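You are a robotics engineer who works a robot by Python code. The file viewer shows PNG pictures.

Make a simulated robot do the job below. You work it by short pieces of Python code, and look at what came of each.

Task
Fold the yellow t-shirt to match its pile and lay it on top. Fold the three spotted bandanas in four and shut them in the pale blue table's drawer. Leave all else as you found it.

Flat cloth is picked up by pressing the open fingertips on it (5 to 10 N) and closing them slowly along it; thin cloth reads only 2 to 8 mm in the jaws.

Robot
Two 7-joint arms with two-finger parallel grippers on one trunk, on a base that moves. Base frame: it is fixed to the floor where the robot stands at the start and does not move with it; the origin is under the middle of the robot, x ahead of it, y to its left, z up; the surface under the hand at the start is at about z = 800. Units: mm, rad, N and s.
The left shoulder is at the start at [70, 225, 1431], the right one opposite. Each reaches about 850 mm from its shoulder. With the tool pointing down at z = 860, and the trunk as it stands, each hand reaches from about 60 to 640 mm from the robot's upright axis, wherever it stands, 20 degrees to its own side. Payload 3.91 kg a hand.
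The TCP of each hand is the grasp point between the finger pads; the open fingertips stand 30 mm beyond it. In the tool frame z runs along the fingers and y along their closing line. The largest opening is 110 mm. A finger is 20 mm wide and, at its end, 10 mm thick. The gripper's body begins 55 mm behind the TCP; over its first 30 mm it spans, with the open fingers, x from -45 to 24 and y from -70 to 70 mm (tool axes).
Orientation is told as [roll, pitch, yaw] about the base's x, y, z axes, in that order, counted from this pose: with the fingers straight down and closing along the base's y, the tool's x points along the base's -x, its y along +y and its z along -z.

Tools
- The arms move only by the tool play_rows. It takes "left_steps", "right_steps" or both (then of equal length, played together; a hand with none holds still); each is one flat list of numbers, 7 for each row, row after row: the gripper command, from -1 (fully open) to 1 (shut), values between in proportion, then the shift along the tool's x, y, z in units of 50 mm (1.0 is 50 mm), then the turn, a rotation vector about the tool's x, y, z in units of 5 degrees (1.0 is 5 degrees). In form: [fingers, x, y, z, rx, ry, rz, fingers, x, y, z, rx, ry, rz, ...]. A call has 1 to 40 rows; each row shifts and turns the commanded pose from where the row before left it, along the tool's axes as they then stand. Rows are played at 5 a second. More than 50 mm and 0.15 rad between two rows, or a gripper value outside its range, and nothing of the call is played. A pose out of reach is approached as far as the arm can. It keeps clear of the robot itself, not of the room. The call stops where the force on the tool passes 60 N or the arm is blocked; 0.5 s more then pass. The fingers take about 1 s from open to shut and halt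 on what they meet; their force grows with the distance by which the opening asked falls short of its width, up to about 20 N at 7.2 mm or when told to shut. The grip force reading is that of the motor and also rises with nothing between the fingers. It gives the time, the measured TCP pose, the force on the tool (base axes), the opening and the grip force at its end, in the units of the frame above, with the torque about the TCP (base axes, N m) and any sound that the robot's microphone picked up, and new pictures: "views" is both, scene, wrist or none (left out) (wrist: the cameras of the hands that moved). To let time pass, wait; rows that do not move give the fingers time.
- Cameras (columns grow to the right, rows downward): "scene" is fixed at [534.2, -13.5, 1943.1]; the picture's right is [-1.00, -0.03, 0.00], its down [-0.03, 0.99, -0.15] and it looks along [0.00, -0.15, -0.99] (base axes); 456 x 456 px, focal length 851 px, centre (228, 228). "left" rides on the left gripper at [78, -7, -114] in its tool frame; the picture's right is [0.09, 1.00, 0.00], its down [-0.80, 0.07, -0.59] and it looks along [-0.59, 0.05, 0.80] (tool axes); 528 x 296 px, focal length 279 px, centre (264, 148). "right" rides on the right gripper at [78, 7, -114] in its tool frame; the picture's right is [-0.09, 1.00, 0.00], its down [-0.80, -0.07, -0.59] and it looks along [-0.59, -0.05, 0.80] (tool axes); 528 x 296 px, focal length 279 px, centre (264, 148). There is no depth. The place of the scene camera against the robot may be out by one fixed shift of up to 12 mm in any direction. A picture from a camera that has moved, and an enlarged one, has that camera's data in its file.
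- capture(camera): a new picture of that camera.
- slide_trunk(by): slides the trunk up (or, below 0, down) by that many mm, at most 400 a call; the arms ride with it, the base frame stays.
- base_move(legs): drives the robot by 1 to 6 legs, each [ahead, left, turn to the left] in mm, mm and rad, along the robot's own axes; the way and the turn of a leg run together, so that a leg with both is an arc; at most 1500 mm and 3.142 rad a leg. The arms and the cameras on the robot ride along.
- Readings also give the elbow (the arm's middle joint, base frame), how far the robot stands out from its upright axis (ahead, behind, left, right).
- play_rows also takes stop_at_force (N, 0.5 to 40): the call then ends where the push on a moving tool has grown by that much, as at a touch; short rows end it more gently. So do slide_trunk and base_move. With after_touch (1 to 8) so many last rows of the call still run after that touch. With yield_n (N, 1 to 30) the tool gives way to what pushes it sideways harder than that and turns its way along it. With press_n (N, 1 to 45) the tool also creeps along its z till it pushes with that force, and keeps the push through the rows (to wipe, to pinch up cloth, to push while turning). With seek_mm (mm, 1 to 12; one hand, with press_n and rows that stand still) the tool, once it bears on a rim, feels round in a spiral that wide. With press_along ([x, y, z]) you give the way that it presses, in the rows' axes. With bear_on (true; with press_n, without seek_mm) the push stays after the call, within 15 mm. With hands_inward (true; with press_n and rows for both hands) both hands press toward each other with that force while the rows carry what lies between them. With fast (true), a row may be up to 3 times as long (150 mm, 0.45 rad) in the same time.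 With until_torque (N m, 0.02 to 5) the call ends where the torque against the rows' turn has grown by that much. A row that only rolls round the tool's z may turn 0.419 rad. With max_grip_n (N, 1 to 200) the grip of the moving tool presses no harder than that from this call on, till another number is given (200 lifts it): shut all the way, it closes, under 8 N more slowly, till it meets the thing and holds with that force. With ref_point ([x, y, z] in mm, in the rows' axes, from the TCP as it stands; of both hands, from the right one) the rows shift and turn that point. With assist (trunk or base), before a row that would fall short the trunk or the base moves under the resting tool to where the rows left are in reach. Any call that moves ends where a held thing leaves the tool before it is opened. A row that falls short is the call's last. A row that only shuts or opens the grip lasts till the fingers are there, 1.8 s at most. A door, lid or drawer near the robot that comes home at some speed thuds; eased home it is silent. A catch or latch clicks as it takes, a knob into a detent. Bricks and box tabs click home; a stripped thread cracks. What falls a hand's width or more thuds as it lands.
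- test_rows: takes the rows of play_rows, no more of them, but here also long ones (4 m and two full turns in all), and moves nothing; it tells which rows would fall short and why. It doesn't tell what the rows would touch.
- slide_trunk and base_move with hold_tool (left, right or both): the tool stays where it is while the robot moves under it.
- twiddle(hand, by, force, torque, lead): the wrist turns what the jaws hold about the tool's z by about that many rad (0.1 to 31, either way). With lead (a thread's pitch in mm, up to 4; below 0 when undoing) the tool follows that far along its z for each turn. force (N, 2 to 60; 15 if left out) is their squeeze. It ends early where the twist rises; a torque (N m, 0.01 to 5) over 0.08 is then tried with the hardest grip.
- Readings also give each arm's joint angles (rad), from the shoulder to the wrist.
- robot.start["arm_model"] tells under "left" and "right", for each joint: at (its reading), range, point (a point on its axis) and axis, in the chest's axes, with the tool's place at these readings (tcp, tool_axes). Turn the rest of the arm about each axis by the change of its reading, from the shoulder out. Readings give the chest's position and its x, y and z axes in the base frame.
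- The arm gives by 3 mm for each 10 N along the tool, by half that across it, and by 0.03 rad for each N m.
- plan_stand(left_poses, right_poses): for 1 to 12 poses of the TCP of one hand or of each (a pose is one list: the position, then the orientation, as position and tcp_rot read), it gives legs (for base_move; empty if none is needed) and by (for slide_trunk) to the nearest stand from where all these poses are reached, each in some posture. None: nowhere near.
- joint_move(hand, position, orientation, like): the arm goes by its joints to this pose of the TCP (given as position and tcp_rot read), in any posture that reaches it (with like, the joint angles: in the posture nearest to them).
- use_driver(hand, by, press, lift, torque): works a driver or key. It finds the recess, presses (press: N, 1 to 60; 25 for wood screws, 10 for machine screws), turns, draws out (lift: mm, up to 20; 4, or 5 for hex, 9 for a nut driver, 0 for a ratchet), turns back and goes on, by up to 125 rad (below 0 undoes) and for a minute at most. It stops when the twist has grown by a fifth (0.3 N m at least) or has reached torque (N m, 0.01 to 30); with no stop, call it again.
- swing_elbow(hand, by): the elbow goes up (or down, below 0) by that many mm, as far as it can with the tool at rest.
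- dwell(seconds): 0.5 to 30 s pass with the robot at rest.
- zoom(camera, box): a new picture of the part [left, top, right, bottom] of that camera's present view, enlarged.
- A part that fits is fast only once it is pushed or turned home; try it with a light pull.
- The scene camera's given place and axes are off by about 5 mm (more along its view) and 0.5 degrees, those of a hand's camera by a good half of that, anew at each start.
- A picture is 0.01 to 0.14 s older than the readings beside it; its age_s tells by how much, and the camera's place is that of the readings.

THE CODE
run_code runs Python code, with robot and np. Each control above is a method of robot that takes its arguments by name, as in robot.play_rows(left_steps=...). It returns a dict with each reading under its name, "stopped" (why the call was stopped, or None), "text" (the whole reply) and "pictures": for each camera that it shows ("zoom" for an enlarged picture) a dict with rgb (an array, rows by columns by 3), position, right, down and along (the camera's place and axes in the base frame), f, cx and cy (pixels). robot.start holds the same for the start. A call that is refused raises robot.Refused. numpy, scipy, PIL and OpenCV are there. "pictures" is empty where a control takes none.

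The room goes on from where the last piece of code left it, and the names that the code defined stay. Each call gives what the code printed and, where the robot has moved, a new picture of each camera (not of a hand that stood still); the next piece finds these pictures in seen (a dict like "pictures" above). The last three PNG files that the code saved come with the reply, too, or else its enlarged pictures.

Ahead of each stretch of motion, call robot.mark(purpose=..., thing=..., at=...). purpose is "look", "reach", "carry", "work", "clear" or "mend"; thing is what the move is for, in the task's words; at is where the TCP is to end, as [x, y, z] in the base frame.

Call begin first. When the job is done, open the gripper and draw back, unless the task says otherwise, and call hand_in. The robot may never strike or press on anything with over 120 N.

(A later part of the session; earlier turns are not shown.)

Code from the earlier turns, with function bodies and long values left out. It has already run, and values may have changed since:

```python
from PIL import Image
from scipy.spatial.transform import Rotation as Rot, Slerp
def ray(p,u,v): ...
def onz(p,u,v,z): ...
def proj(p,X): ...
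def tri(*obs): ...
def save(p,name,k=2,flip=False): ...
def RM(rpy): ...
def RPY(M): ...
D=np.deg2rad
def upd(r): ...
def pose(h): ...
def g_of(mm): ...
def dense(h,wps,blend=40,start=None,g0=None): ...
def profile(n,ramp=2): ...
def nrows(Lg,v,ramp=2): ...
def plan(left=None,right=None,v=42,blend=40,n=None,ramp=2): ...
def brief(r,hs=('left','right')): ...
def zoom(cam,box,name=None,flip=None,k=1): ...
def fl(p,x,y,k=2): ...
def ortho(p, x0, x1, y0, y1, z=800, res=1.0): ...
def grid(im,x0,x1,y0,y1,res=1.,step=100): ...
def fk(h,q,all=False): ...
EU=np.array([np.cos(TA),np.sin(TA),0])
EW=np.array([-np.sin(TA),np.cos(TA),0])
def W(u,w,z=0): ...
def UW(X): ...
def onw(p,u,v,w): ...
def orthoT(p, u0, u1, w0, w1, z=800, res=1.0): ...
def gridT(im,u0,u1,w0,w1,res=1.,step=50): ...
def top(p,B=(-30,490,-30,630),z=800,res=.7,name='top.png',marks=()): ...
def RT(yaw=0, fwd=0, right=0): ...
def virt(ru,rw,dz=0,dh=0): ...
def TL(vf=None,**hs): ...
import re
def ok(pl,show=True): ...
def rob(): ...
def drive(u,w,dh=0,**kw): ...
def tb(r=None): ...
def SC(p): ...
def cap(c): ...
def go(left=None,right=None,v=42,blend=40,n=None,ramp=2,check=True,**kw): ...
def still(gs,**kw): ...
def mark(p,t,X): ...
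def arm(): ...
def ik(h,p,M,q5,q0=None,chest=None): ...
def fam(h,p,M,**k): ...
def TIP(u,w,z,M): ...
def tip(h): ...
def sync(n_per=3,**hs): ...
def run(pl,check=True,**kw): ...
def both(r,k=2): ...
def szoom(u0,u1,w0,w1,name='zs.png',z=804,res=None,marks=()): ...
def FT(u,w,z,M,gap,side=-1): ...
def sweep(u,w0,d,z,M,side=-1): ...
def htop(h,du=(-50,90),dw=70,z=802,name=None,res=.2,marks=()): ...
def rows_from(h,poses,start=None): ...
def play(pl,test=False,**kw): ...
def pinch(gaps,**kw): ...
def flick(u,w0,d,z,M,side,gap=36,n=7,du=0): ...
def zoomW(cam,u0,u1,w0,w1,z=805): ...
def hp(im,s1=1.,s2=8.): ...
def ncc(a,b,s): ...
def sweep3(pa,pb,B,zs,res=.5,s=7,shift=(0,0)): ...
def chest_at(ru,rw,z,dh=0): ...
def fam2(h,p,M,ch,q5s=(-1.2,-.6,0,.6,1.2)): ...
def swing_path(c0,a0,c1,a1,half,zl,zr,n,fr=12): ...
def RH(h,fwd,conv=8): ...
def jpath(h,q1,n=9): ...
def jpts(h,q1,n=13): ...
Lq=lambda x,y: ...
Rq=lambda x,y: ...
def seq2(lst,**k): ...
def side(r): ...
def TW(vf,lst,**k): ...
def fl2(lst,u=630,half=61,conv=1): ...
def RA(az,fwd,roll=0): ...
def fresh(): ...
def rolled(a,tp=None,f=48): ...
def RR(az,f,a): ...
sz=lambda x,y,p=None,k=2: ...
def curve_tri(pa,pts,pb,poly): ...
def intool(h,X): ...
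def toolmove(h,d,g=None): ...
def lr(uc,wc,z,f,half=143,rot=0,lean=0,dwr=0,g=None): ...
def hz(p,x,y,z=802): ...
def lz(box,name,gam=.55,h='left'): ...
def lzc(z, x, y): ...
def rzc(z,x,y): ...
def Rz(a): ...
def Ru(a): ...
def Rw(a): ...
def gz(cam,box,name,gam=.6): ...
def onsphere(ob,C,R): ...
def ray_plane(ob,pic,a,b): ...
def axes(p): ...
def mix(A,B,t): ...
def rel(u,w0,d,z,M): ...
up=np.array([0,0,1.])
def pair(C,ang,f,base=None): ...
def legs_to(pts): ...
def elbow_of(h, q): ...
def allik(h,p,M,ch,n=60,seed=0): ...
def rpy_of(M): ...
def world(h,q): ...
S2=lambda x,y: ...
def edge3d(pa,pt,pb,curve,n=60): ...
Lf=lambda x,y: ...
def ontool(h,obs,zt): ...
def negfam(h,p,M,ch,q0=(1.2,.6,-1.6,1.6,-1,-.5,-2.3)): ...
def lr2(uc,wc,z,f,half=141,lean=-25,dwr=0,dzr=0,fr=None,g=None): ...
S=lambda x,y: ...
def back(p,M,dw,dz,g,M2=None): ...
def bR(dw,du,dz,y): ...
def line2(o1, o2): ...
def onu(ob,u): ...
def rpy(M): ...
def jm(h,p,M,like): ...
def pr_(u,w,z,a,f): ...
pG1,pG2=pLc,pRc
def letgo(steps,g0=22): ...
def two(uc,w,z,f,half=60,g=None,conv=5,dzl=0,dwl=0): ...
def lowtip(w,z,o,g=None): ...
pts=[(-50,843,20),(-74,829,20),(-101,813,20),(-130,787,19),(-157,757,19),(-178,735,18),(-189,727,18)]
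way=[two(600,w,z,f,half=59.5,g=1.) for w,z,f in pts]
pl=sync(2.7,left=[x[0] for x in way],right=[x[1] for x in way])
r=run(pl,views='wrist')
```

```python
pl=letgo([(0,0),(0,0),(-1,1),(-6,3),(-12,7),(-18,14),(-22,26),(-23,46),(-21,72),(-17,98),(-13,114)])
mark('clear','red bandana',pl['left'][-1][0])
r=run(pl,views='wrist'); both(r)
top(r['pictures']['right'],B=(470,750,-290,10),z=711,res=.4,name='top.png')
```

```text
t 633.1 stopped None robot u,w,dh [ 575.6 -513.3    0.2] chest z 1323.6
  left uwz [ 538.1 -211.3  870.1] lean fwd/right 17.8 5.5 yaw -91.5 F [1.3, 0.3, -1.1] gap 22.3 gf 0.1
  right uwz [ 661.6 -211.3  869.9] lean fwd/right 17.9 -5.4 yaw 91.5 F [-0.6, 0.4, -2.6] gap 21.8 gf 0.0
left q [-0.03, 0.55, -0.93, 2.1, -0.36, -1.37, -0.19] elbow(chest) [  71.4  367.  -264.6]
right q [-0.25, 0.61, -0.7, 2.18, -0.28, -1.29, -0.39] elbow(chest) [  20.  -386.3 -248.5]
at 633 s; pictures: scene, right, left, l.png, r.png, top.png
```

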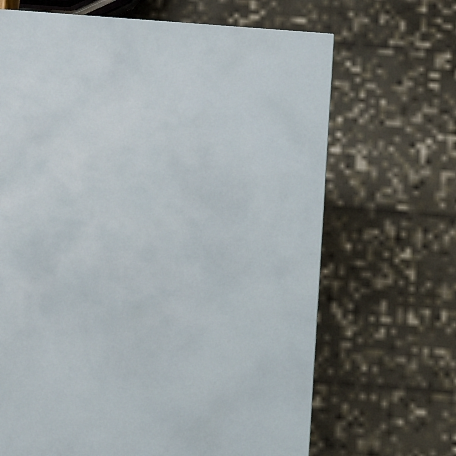

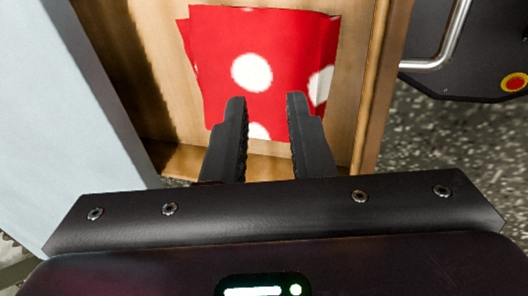

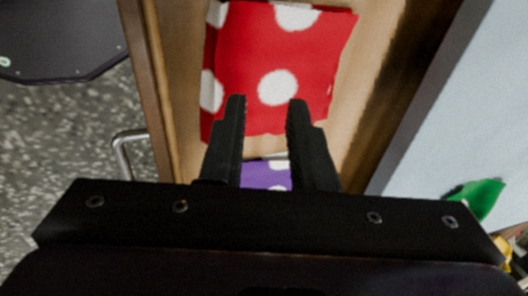

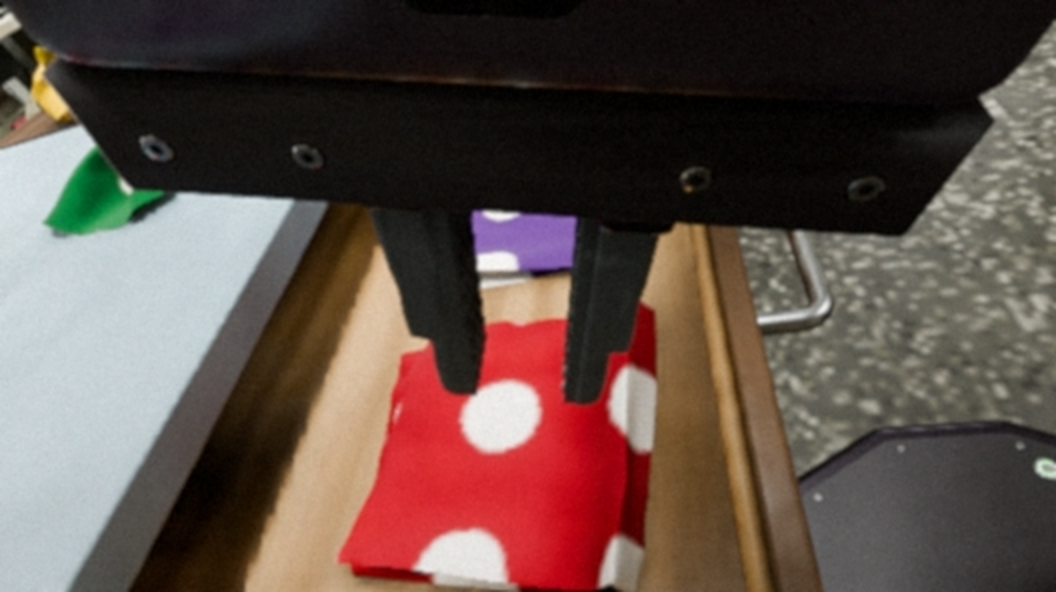

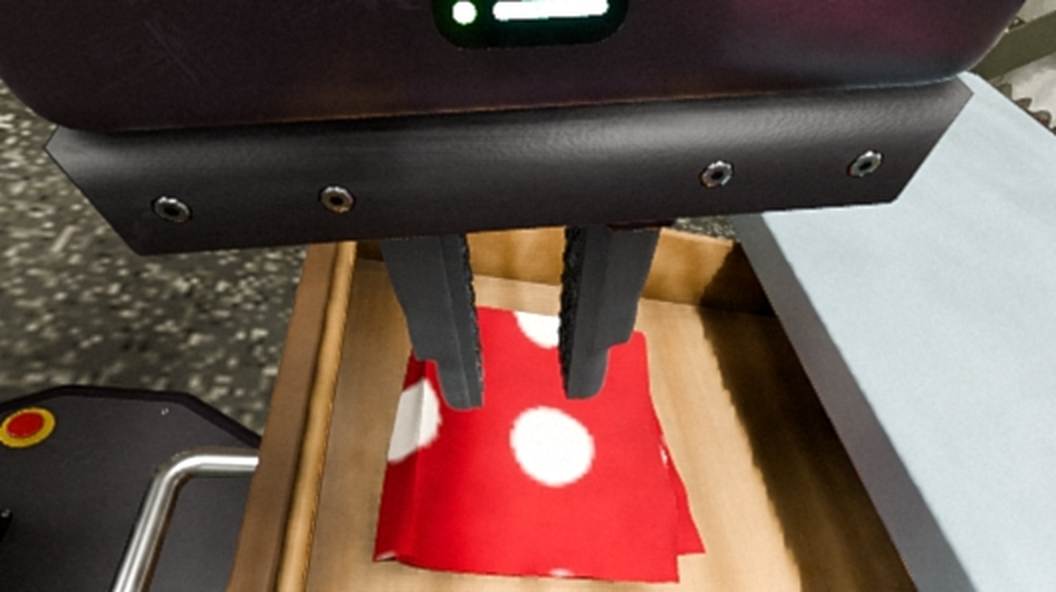

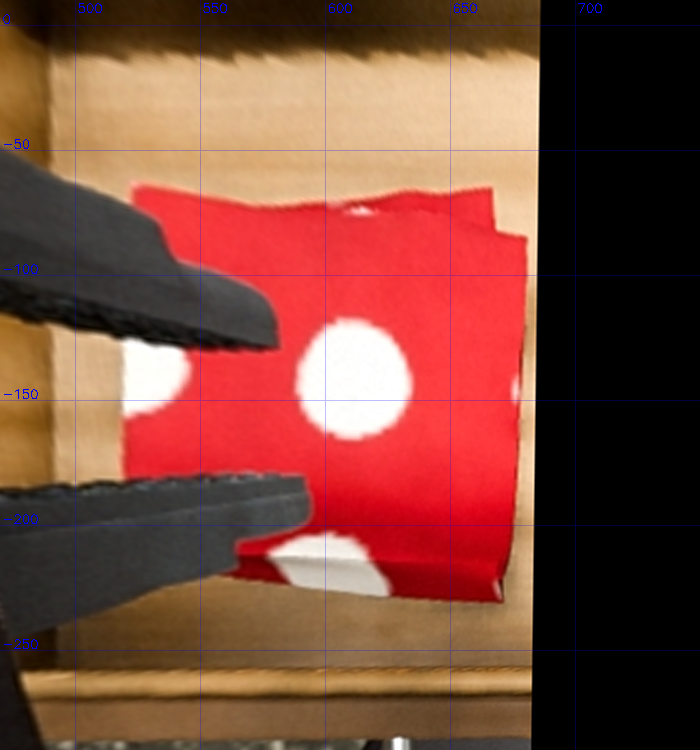

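```python
ru,rw=rob()[:2] if False else (575.6,-513.3)
ML=RT(-90,24); MR=RT(90,24)
a=TIP(ru-45,rw+415,975,ML)+(g_of(39),); b=TIP(ru+150,rw+415,975,MR)+(g_of(39),)
pl=plan(left=[a],right=[b],v=40); ok(pl)
mark('reach','green bandana',W(940,95,1000))
r=run(pl)
r=drive(790,-315)
pLc=cap('left'); pRc=cap('right'); save(pLc,'l.png',2,True); save(pRc,'r.png',2,True)
```

```text
7 rows: every row is in reach
t 634.9 stopped None robot u,w,dh [ 575.6 -513.3    0.2] chest z 1323.6
  left uwz [ 531.  -111.1 1002.6] lean fwd/right 24.1 -0.0 yaw -90.3 F [1.1, -1.8, -1.3] gap 39.1 gf 0.0
  right uwz [ 725.3 -110.7 1002.2] lean fwd/right 23.9 -0.1 yaw 90.2 F [-1.6, -0.8, -1.9] gap 39.6 gf 0.1
left q [0.02, 0.18, -0.59, 2.17, -0.46, -1.76, -0.52] elbow(chest) [  90.5  267.9 -296.5]
right q [-0.25, 0.05, -0.14, 2.32, -0.52, -1.66, -0.91] elbow(chest) [  12.5 -238.5 -294.5]
t 637.5 stopped None robot u,w,dh [ 792.9 -317.8   -0.3] chest z 1323.7
  left uwz [ 748.6   85.4 1002.5] lean fwd/right 24.2 -0.0 yaw -90.5 F [0.4, -0.3, 1.2] gap 39.1 gf 0.2
  right uwz [ 943.2   85.  1002.1] lean fwd/right 23.9 0.1 yaw 89.9 F [-1.5, -0.8, -1.0] gap 39.6 gf 0.1
at 637 s; pictures: scene, right, left, l.png, r.png
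```

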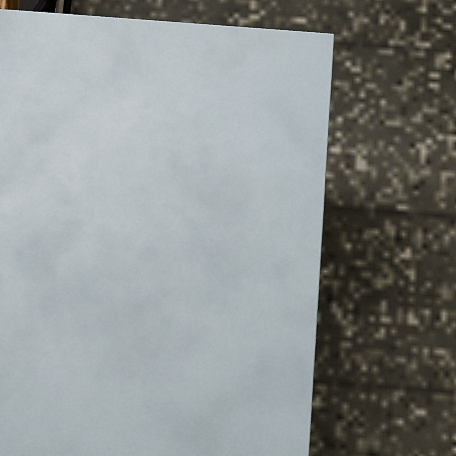

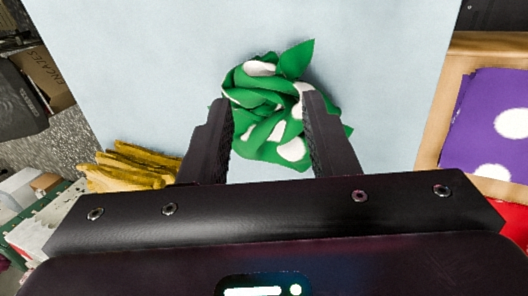

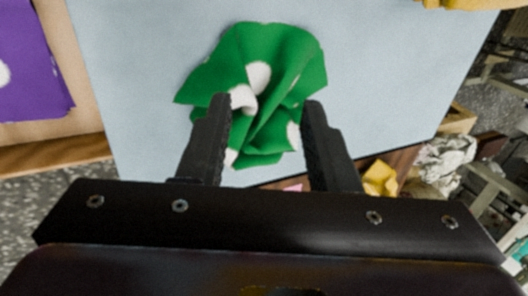

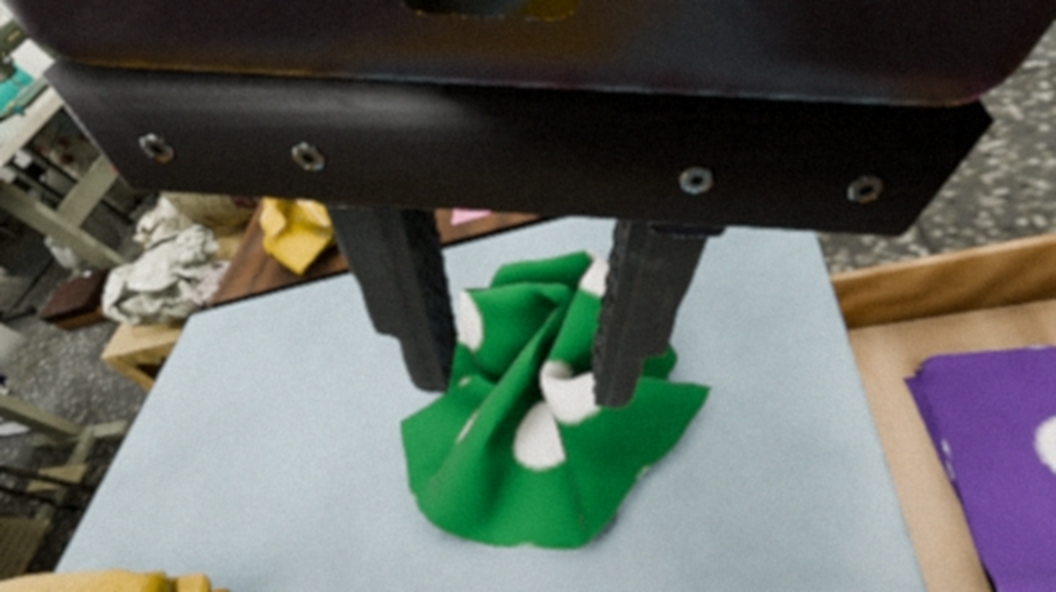

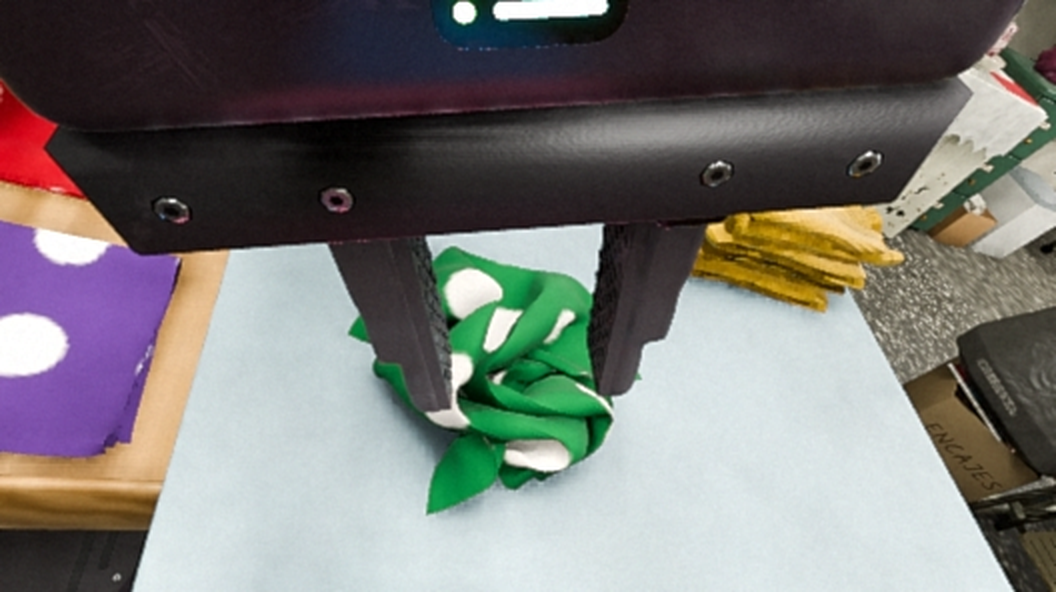

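```python
pA=gz('left',[150,5,350,185],'L.png',0.6); pB=gz('right',[190,25,370,185],'R.png',0.7)
def crop(p,box,k,gam=.7):
    im=Image.fromarray((255*(p['rgb']/255.)**gam).astype(np.uint8)).rotate(180); im=im.resize((im.width*2,im.height*2),Image.LANCZOS).crop(box); return im.resize((im.width*k,im.height*k),Image.LANCZOS)
a_=crop(pG1,(0,170,320,500),2); b_=crop(pG2,(790,290,1056,592),2)
im=Image.new('RGB',(a_.width+b_.width,660)); im.paste(a_,(0,0)); im.paste(b_,(a_.width,0)); im.save('G.png')
```

```text
at 637 s; pictures: L.png, R.png, G.png
```

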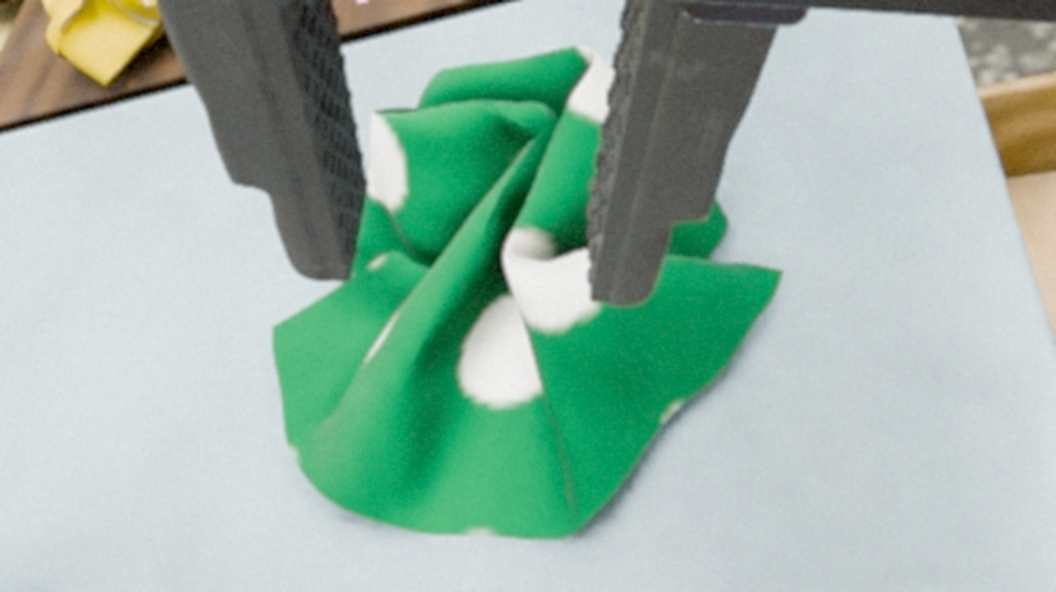

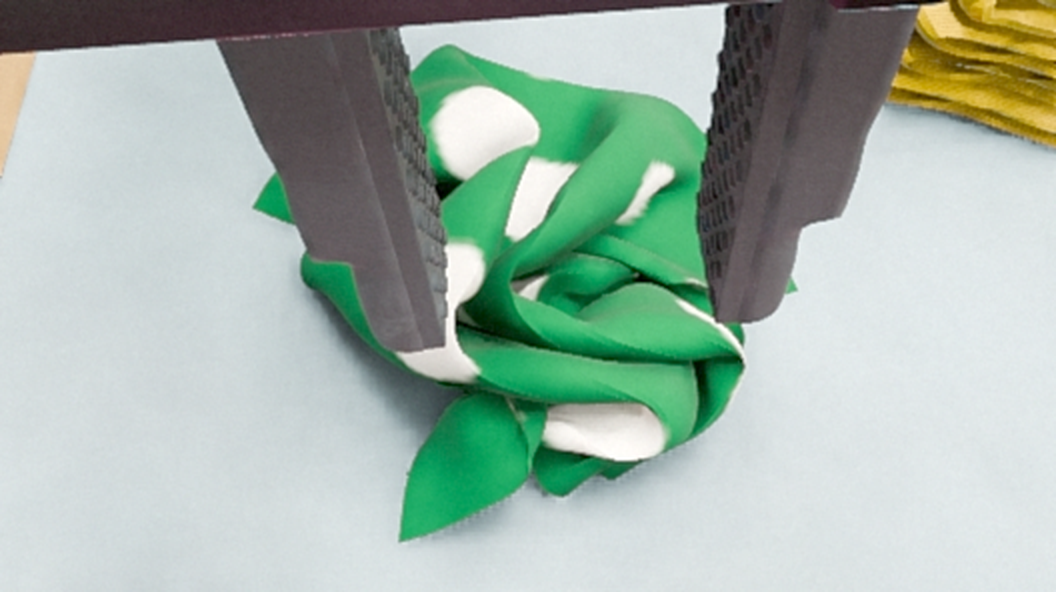

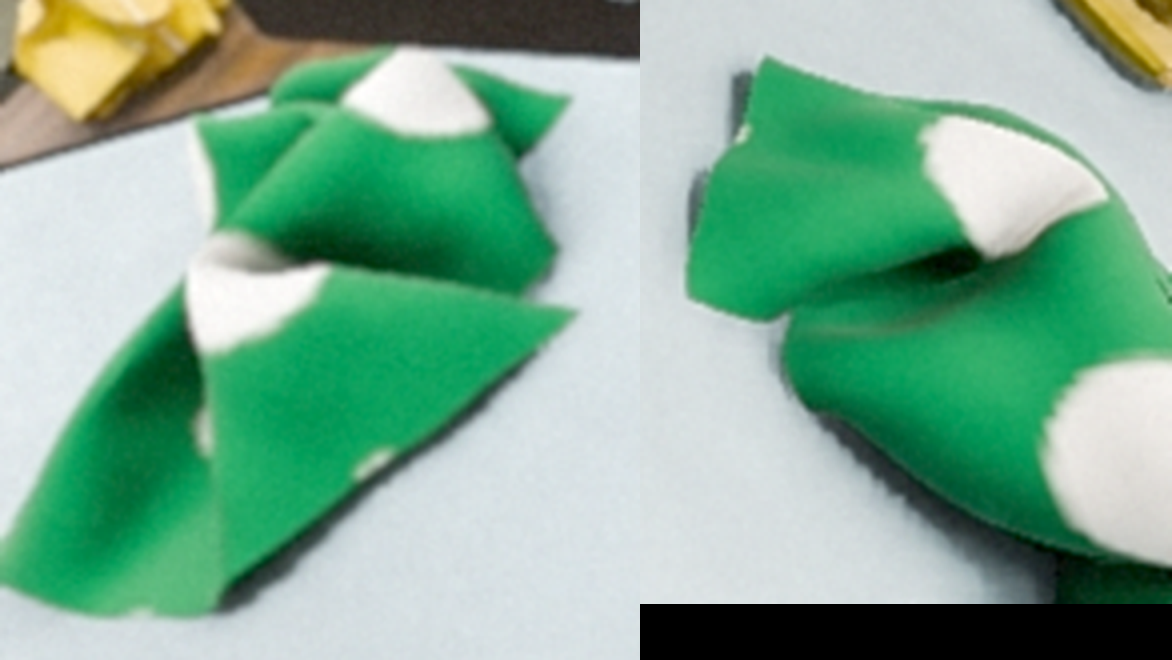

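```python
for nm,obs in [('A',[fl(pA,781,271),fl(pB,254,208),fl(pG1,288,326),fl(pG2,814,438)]),('B',[fl(pA,274,327),fl(pB,796,291)]),('C',[fl(pB,400,541),fl(pG1,285,218)]),('kink',[fl(pA,575,535),fl(pB,447,45),fl(pG1,110,474),fl(pG2,853,319)]),('m1',[fl(pA,672,412),fl(pG1,187,403),fl(pG2,841,357)]),('m2',[fl(pA,480,533),fl(pB,540,77),fl(pG1,70,477)])]:
    X,e=tri(*obs); print(nm,UW(X).round(1),np.round(e,1))
top(pA,B=(730,1010,40,320),z=803,res=.35,name='tl.png'); top(pG1,B=(730,1010,40,320),z=803,res=.35,name='tg.png'); top(pG2,B=(730,1010,40,320),z=803,res=.35,name='tr.png')
```

```text
A [826.4  65.5 801.2] [1.  1.5 1.7 1.9]
B [829.7 281.1 801.1] [1.1 1.1]
C [933.  117.  802.2] [1.3 1.3]
kink [740.5 134.9 806.8] [3.7 4.4 0.7 0.3]
m1 [776.4 104.4 809. ] [1.1 0.4 1.4]
m2 [743.1 173.9 801.7] [0.8 1.4 0.7]
at 637 s; pictures: tl.png, tg.png, tr.png
```

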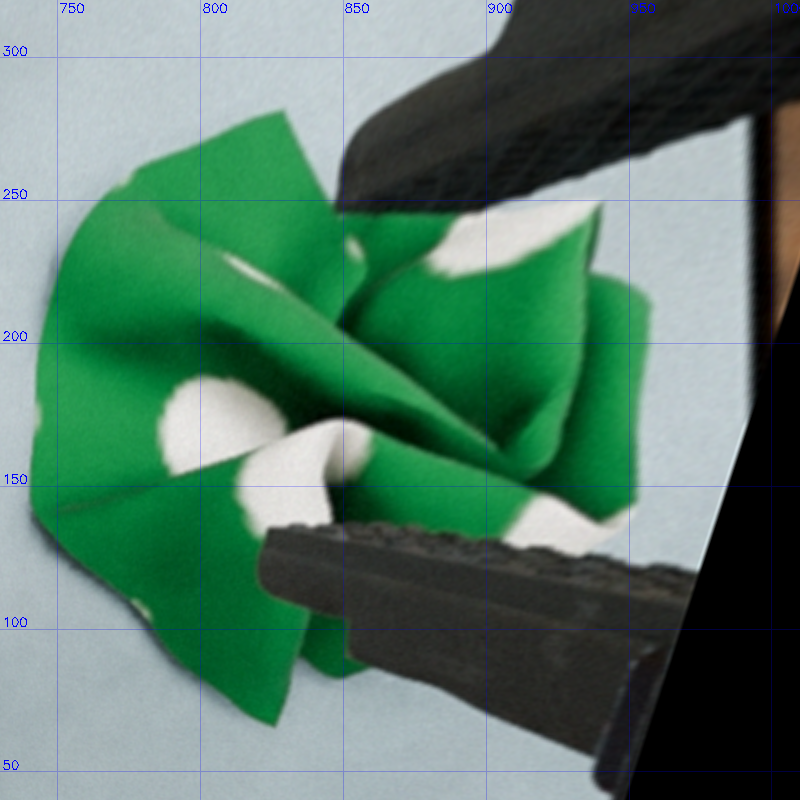

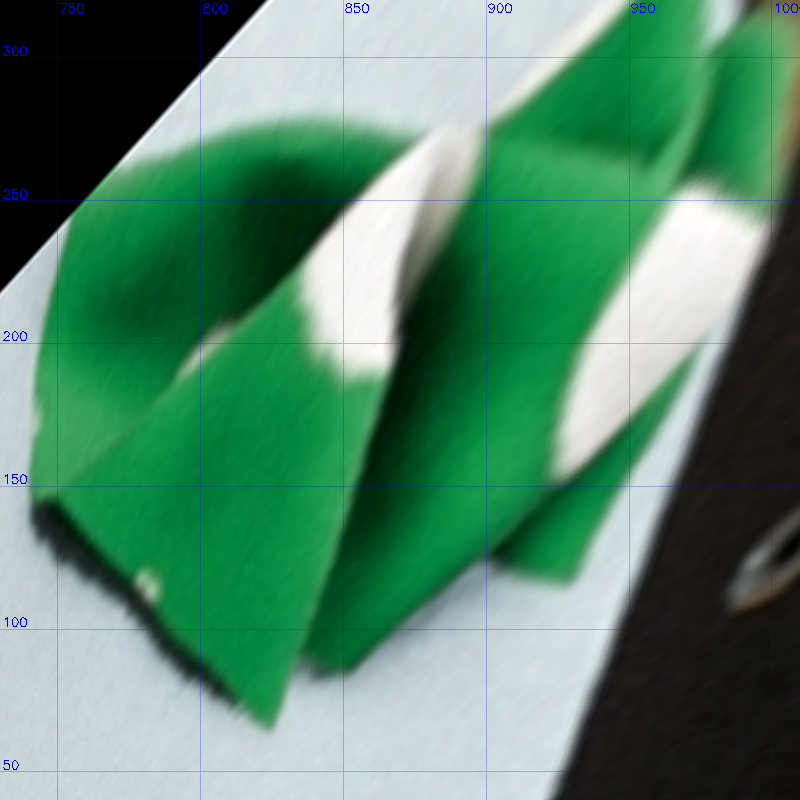

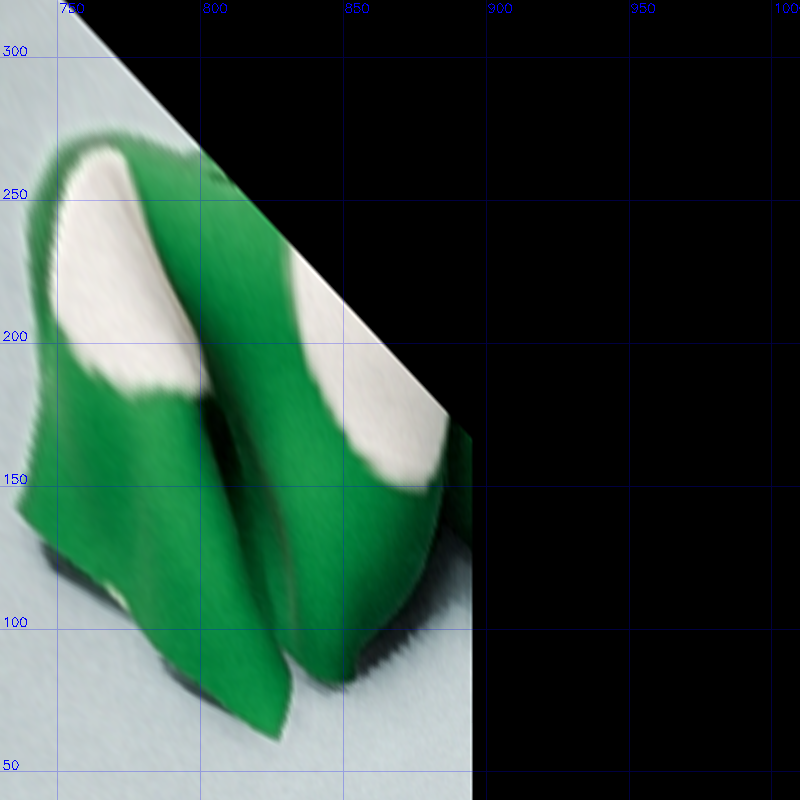

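```python
import linecache
ks=sorted([k for k in linecache.cache if k.startswith('code')],key=lambda s:int(re.sub(r'\D','',s)))
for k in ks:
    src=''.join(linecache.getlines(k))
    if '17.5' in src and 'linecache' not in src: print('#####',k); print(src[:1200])
ch=chest_at(792.9,-317.8,1324,-.3)
for nm,h,(u,w,z),M in [('A','left',(822.5,82.5,804),RT(103,0)),('A up','left',(822.5,82.5,860),RT(103,10)),('B','right',(823.4,264.8,804),RT(69,0)),('B up','right',(823.4,264.8,870),RT(69,5))]:
    o=allik(h,*TIP(u,w,z,M),ch,n=30); print(nm,len(o))
    for q in o[::max(1,len(o)//5)]: print('   ',q.round(2),elbow_of(h,q).round())
```

```text
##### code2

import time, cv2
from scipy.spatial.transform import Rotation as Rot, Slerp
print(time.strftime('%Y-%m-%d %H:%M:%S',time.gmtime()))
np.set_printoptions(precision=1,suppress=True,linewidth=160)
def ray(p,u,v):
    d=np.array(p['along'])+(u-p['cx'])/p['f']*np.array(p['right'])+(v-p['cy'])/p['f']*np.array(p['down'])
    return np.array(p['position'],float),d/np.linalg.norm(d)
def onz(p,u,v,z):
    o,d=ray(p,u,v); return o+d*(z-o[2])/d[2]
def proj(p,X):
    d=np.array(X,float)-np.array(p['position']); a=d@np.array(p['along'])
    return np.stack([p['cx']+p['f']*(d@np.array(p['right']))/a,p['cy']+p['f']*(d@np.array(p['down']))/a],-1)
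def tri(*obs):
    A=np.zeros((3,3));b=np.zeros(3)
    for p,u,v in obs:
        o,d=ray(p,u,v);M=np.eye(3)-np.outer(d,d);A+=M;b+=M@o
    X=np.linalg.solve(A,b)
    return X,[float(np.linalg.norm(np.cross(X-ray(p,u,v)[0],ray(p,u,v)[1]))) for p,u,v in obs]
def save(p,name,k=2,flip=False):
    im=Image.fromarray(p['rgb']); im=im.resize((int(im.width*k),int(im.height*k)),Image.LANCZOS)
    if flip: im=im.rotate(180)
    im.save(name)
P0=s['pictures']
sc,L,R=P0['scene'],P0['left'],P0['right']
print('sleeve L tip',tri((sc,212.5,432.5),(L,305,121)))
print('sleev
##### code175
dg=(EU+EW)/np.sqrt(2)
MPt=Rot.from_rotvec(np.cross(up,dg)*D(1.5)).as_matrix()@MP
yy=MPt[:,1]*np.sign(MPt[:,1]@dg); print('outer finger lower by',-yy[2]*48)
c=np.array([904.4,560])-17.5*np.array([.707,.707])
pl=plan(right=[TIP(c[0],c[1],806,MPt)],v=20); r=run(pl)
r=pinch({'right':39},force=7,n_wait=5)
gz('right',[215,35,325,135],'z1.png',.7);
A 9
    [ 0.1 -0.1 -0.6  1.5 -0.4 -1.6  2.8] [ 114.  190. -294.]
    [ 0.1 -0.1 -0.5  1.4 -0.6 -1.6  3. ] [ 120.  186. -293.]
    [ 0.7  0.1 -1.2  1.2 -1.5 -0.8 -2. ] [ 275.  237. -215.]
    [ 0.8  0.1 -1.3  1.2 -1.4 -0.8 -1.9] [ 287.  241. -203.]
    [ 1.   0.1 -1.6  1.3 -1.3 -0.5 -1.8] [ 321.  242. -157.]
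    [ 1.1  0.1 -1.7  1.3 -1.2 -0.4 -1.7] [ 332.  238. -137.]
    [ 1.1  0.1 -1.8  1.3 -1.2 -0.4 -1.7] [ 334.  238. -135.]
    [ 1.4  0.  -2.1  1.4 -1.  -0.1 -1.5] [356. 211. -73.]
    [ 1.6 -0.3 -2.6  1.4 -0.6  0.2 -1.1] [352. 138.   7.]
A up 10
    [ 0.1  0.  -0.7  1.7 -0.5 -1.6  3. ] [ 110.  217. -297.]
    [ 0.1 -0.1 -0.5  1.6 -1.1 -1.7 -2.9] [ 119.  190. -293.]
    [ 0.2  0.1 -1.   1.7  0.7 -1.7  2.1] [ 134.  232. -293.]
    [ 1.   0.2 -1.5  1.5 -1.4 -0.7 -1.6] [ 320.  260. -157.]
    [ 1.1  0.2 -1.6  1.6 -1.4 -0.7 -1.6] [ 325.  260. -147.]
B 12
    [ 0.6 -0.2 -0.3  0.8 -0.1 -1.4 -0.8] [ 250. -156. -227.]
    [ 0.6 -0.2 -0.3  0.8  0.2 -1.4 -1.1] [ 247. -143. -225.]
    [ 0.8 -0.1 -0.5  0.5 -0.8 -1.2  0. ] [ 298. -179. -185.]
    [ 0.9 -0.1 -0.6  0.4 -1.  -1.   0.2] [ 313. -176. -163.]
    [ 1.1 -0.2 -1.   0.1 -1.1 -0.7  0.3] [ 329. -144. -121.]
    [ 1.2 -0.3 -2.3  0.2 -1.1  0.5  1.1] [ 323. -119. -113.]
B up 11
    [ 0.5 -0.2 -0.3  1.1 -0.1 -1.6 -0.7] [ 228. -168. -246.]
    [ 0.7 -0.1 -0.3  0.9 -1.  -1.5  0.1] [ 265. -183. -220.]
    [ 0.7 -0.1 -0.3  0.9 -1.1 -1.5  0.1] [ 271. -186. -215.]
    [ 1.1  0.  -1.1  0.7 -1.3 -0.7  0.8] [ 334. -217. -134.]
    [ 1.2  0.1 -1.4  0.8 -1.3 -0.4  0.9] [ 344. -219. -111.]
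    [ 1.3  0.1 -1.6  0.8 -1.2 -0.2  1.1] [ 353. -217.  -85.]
at 637 s; pictures: none, as the robot has not moved
```

```python
def cornerM(yaw,diag,tl=1.5,lean=0):
    """upright tool, closing along the diagonal (deg, pointing inward), outer finger a little lower"""
    dg=-(np.cos(D(diag))*EU+np.sin(D(diag))*EW)
    M=RT(yaw,0); M=Rot.from_rotvec(M[:,1]*D(lean)).as_matrix()@M
    return Rot.from_rotvec(np.cross(up,dg)*D(tl)).as_matrix()@M
MA=cornerM(103,103); MB=cornerM(69,249)
for M,dg in ((MA,103),(MB,249)):
    d=-(np.cos(D(dg))*EU+np.sin(D(dg))*EW); yy=M[:,1]*np.sign(M[:,1]@d); print('outer lower by',-yy[2]*48, 'align',abs(M[:,1]@d))
vf=virt(812,-288)
def V(w): return vf(w[0],w[1])+tuple(w[2:])
g=g_of(39)
wl=[TIP(775,120,935,RT(-30,24))+(g,),TIP(795,105,900,RT(40,16))+(g,),TIP(815,82,868,RT(103,5))+(g,)]
wr=[TIP(915,170,955,RT(84,18))+(g,),TIP(865,235,915,RT(76,9))+(g,),TIP(828,266,868,RT(69,2))+(g,)]
pl=sync(8,left=[V(w) for w in wl],right=[V(w) for w in wr]); ok(pl)
wl2=wl+[TIP(822.5,82.5,804,MA)+(g,)]; wr2=wr+[TIP(823.4,264.8,804,MB)+(g,)]
ok(sync(8,left=[V(w) for w in wl2],right=[V(w) for w in wr2]))
```

```text
outer lower by 1.2564935187779116 align 0.9996573249755573
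outer lower by 1.2564935187779114 align 0.9996573249755573
    26 rows: left hand would fall short: row 5, 6, 7, 8, 9, 10, 11, 12, 13, 14, 15, 16, 17, 18, 19, 20, 21, 22, 23, 24, 25, 26 (row 5: the arm would meet the robot's body; short by 3.0 mm and 0.07 rad; another posture of the arm reaches the last pose)
    34 rows: left hand would fall short: row 5, 6, 7, 8, 9, 10, 11, 12, 13, 14, 15, 16, 17, 18, 19, 20, 21, 22, 23, 24, 25, 26, 27, 28, 29, 30, 31, 32, 33, 34 (row 5: the arm would meet the robot's body; short by 3.0 mm and 0.07 rad; another posture of the arm reaches the last pose)
at 637 s; pictures: scene
```

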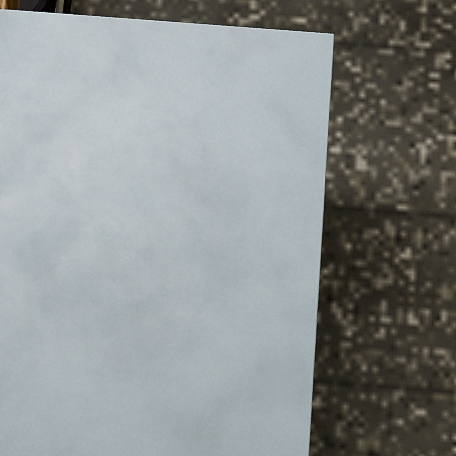

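```python
wl=[TIP(752,105,915,RT(-62,32))+(g,),TIP(765,90,880,RT(-5,30))+(g,),TIP(790,80,872,RT(52,18))+(g,),TIP(815,78,868,RT(103,6))+(g,)]
wr=[TIP(930,150,965,RT(86,20))+(g,),TIP(905,205,940,RT(81,14))+(g,),TIP(865,250,905,RT(75,8))+(g,),TIP(830,268,868,RT(69,2))+(g,)]
pl=sync(6.6,left=[V(w) for w in wl],right=[V(w) for w in wr]); ok(pl)
wl2=wl+[TIP(822.5,82.5,804,MA)+(g,)]; wr2=wr+[TIP(823.4,264.8,804,MB)+(g,)]
ok(sync(6.6,left=[V(w) for w in wl2],right=[V(w) for w in wr2]))
```

```text
28 rows: every row is in reach
    35 rows: every row is in reach
at 637 s; pictures: scene
```

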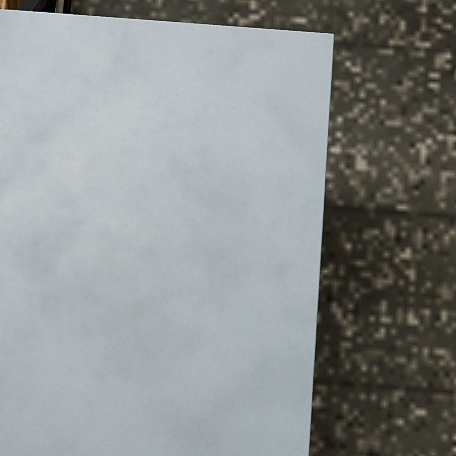

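```python
mark('reach','green bandana: two neighbouring corners',wl[-1][0])
r=drive(815,-288)
pl=sync(6.6,left=wl,right=wr)
r=run(pl,views='wrist'); both(r)
pA2=r['pictures']['left']; pB2=r['pictures']['right']
```

```text
t 638.9 stopped None robot u,w,dh [ 808.6 -288.5    0.5] chest z 1323.6
  left uwz [ 768.6  116.4 1002.1] lean fwd/right 24.1 -0.1 yaw -90.2 F [-0.1, -0.2, 0.7] gap 39.1 gf 0.0
  right uwz [ 963.3  117.  1001.6] lean fwd/right 23.9 -0.1 yaw 90.2 F [-0.8, -0.9, -0.1] gap 39.6 gf 0.1
Traceback (most recent call last):
  File "code271", line 4, in <module>
    r=run(pl,views='wrist'); both(r)
  File "code28", line 18, in run
    r=play(pl,quiet=True,**kw); tb(r); arm(); return r
  File "code42", line 13, in play
    r=_play(pl,test=test,**kw)
  File "code3", line 60, in play
    r=upd(robot.play_rows(**{k:v[i*7:(i+40)*7] for k,v in st.items()},**kw))
          ~~~~~~~~~~~~~~~^^^^^^^^^^^^^^^^^^^^^^^^^^^^^^^^^^^^^^^^^^^^^^^^^^
Refused: row 9 steps farther than a row can; nothing moved
at 639 s; pictures: scene, right, left
```

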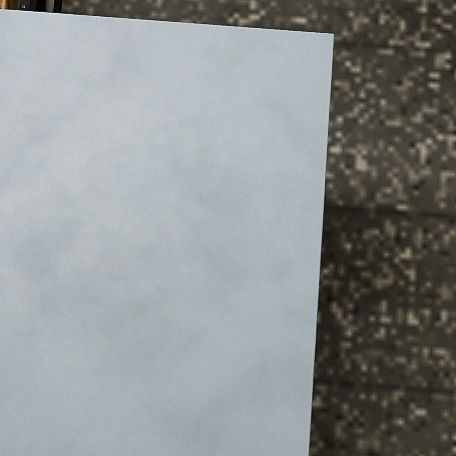

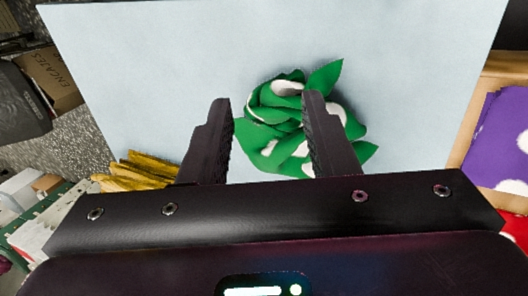

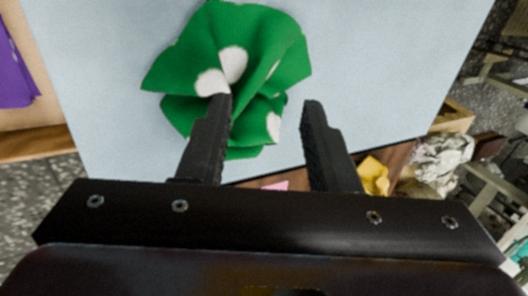

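```python
pl=sync(7.6,left=wl,right=wr)
print(max(Rot.from_matrix(a[1].T@b[1]).magnitude() for a,b in zip(pl['left'],pl['left'][1:])))
r=run(pl,views='wrist'); both(r)
pA2=r['pictures']['left']; pB2=r['pictures']['right']
```

```text
0.13531103321296659
t 646.2 stopped None robot u,w,dh [ 808.6 -288.7    0.5] chest z 1323.9
  left uwz [813.7  74.1 897.7] lean fwd/right 6.2 -0.0 yaw 102.5 F [0.3, -0.1, 0.0] gap 39.1 gf 0.2
  right uwz [828.6 266.7 898.1] lean fwd/right 1.9 0.1 yaw 68.8 F [2.3, -0.8, -0.5] gap 39.6 gf 0.0
left q [0.21, 0.18, -1.09, 1.82, 0.93, -1.78, 1.96] elbow(chest) [ 136.5  262.5 -289.4]
right q [0.47, -0.18, -0.31, 1.19, -0.34, -1.66, -0.5] elbow(chest) [ 215.9 -166.2 -253.2]
at 646 s; pictures: scene, right, left, l.png, r.png
```

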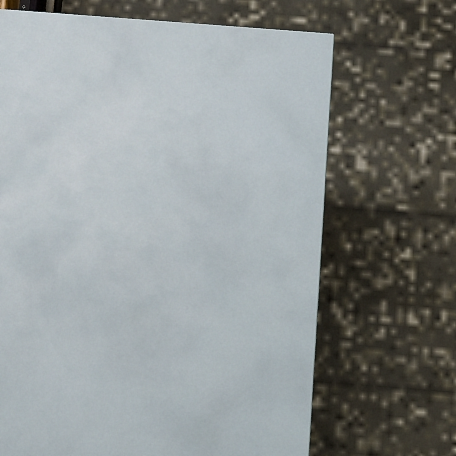

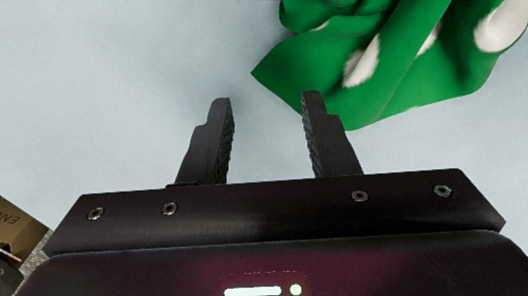

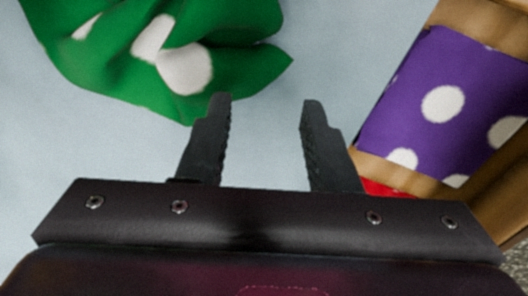

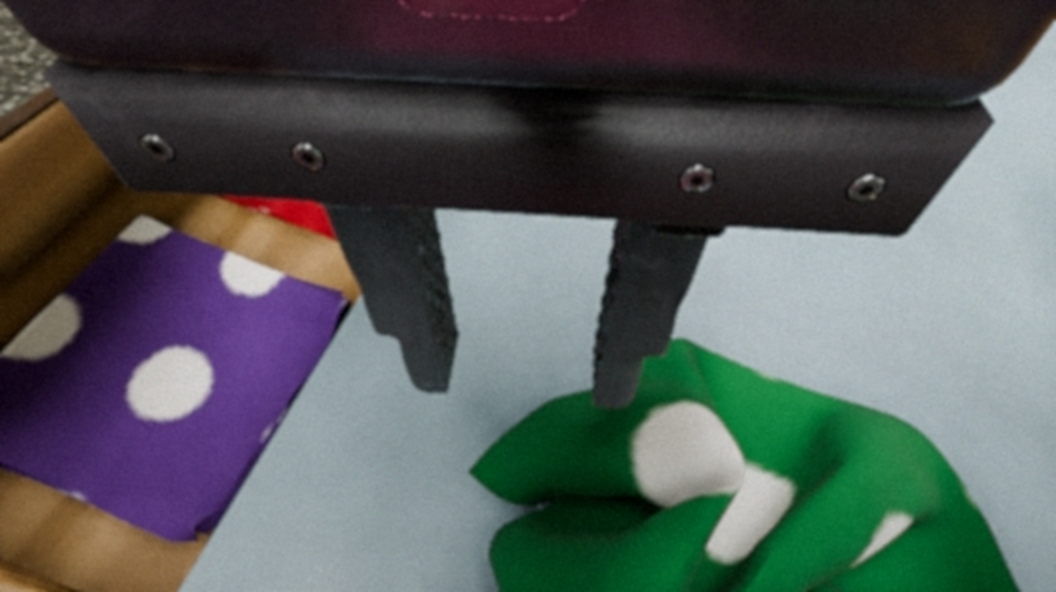

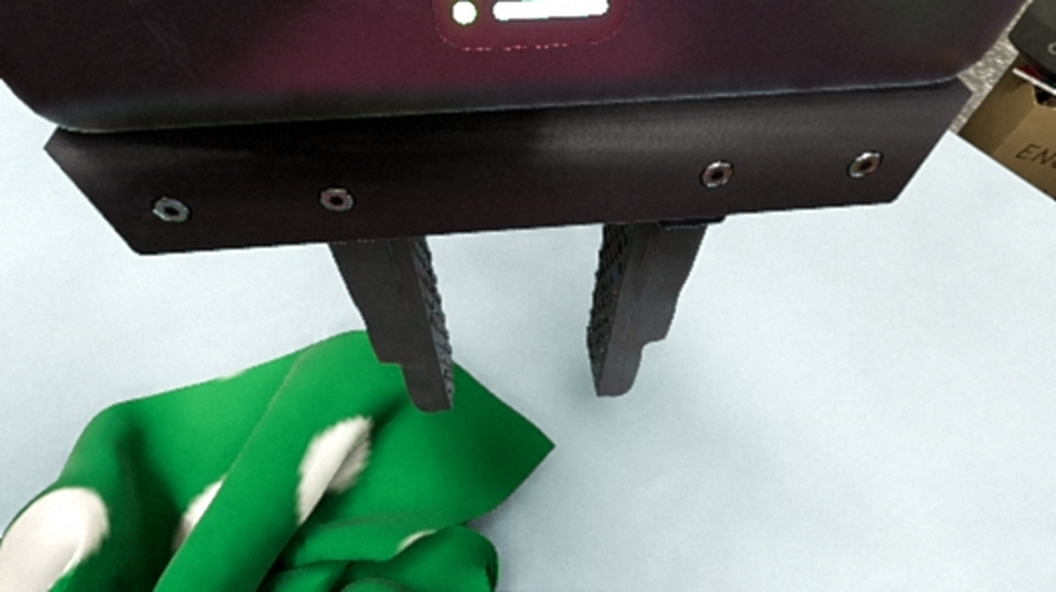

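```python
print('A',hz(pA2,470,470,801.3).round(1),[hz(pA2,*q,803).round(1) for q in [(510,430),(550,399),(500,497),(525,505)]])
print('B',hz(pB2,556,446,801.3).round(1),[hz(pB2,*q,802).round(1) for q in [(455,363),(500,505)]])
zA=gz('left',[215,20,320,125],'L.png',.5)
top(pA2,B=(770,880,40,150),z=802,res=.16,name='tl.png',marks=[(822.5,82.5)]); top(pB2,B=(770,880,200,310),z=802,res=.16,name='tr.png',marks=[(823.4,264.8)])
```

```text
A [825.7  64.5 801.3] [array([806.3,  73.8, 803. ]), array([788.2,  85. , 803. ]), array([831.8,  78.6, 803. ]), array([831.4,  88.1, 803. ])]
B [829.8 282.2 801.3] [array([778.4, 260.2, 802. ]), array([841.1, 252.8, 802. ])]
at 646 s; pictures: L.png, tl.png, tr.png
```

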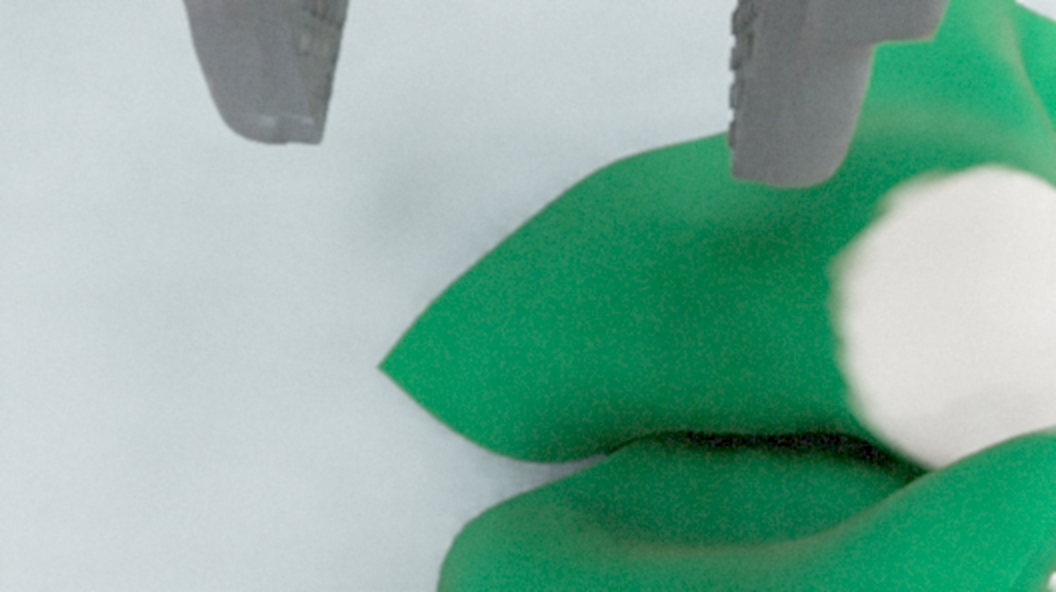

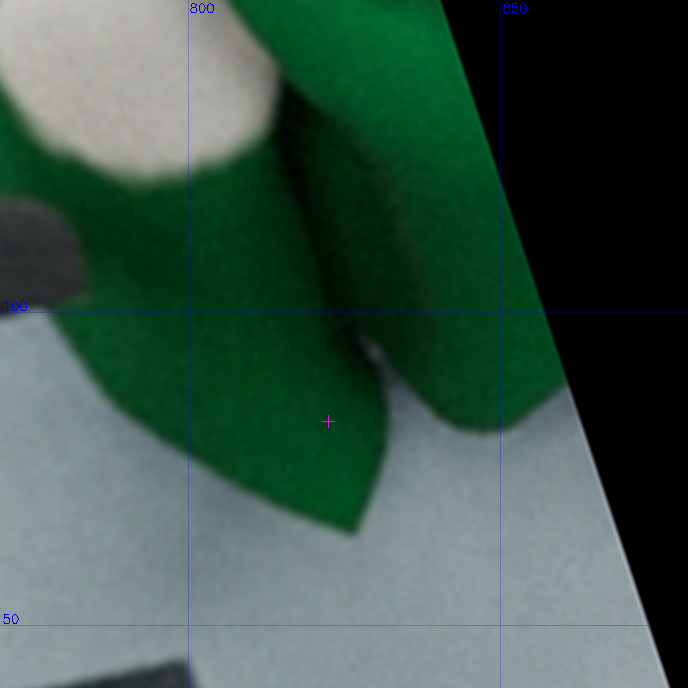

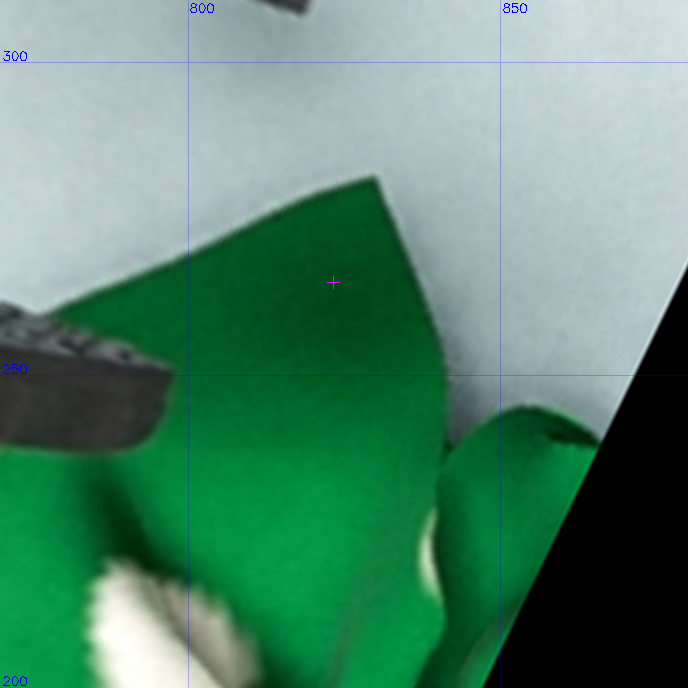

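```python
MA=cornerM(107,107); MB=cornerM(67,247)
wl=[TIP(820.5,80,835,mix(pose('left')[1],MA,.8))+(g,),TIP(821.2,80.6,806,MA)+(g,)]
wr=[TIP(824,266,835,MB)+(g,),TIP(823,265.9,806,MB)+(g,)]
pl=sync(3.5,left=wl,right=wr); ok(pl)
mark('reach','green bandana: two neighbouring corners',wl[-1][0])
r=run(pl)
gz('left',[215,45,325,135],'L.png',.55); gz('right',[215,45,325,135],'R.png',.7);
```

```text
9 rows: every row is in reach
t 648.5 stopped None robot u,w,dh [ 808.6 -288.7    0.5] chest z 1323.9
  left uwz [821.9  79.  836.3] lean fwd/right 1.4 -0.5 yaw 107.1 F [-0.4, 0.6, 0.4] gap 39.1 gf 0.0
  right uwz [824.2 266.7 836.7] lean fwd/right -1.2 -0.6 yaw 67.2 F [-1.4, 2.1, 0.1] gap 39.6 gf 0.0
left q [0.09, 0.01, -0.92, 1.58, 0.92, -1.64, 1.86] elbow(chest) [ 105.9  213.2 -297.6]
right q [0.52, -0.18, -0.32, 0.94, -0.3, -1.5, -0.5] elbow(chest) [ 228.8 -164.3 -245.1]
at 648 s; pictures: scene, right, left, L.png, R.png
```

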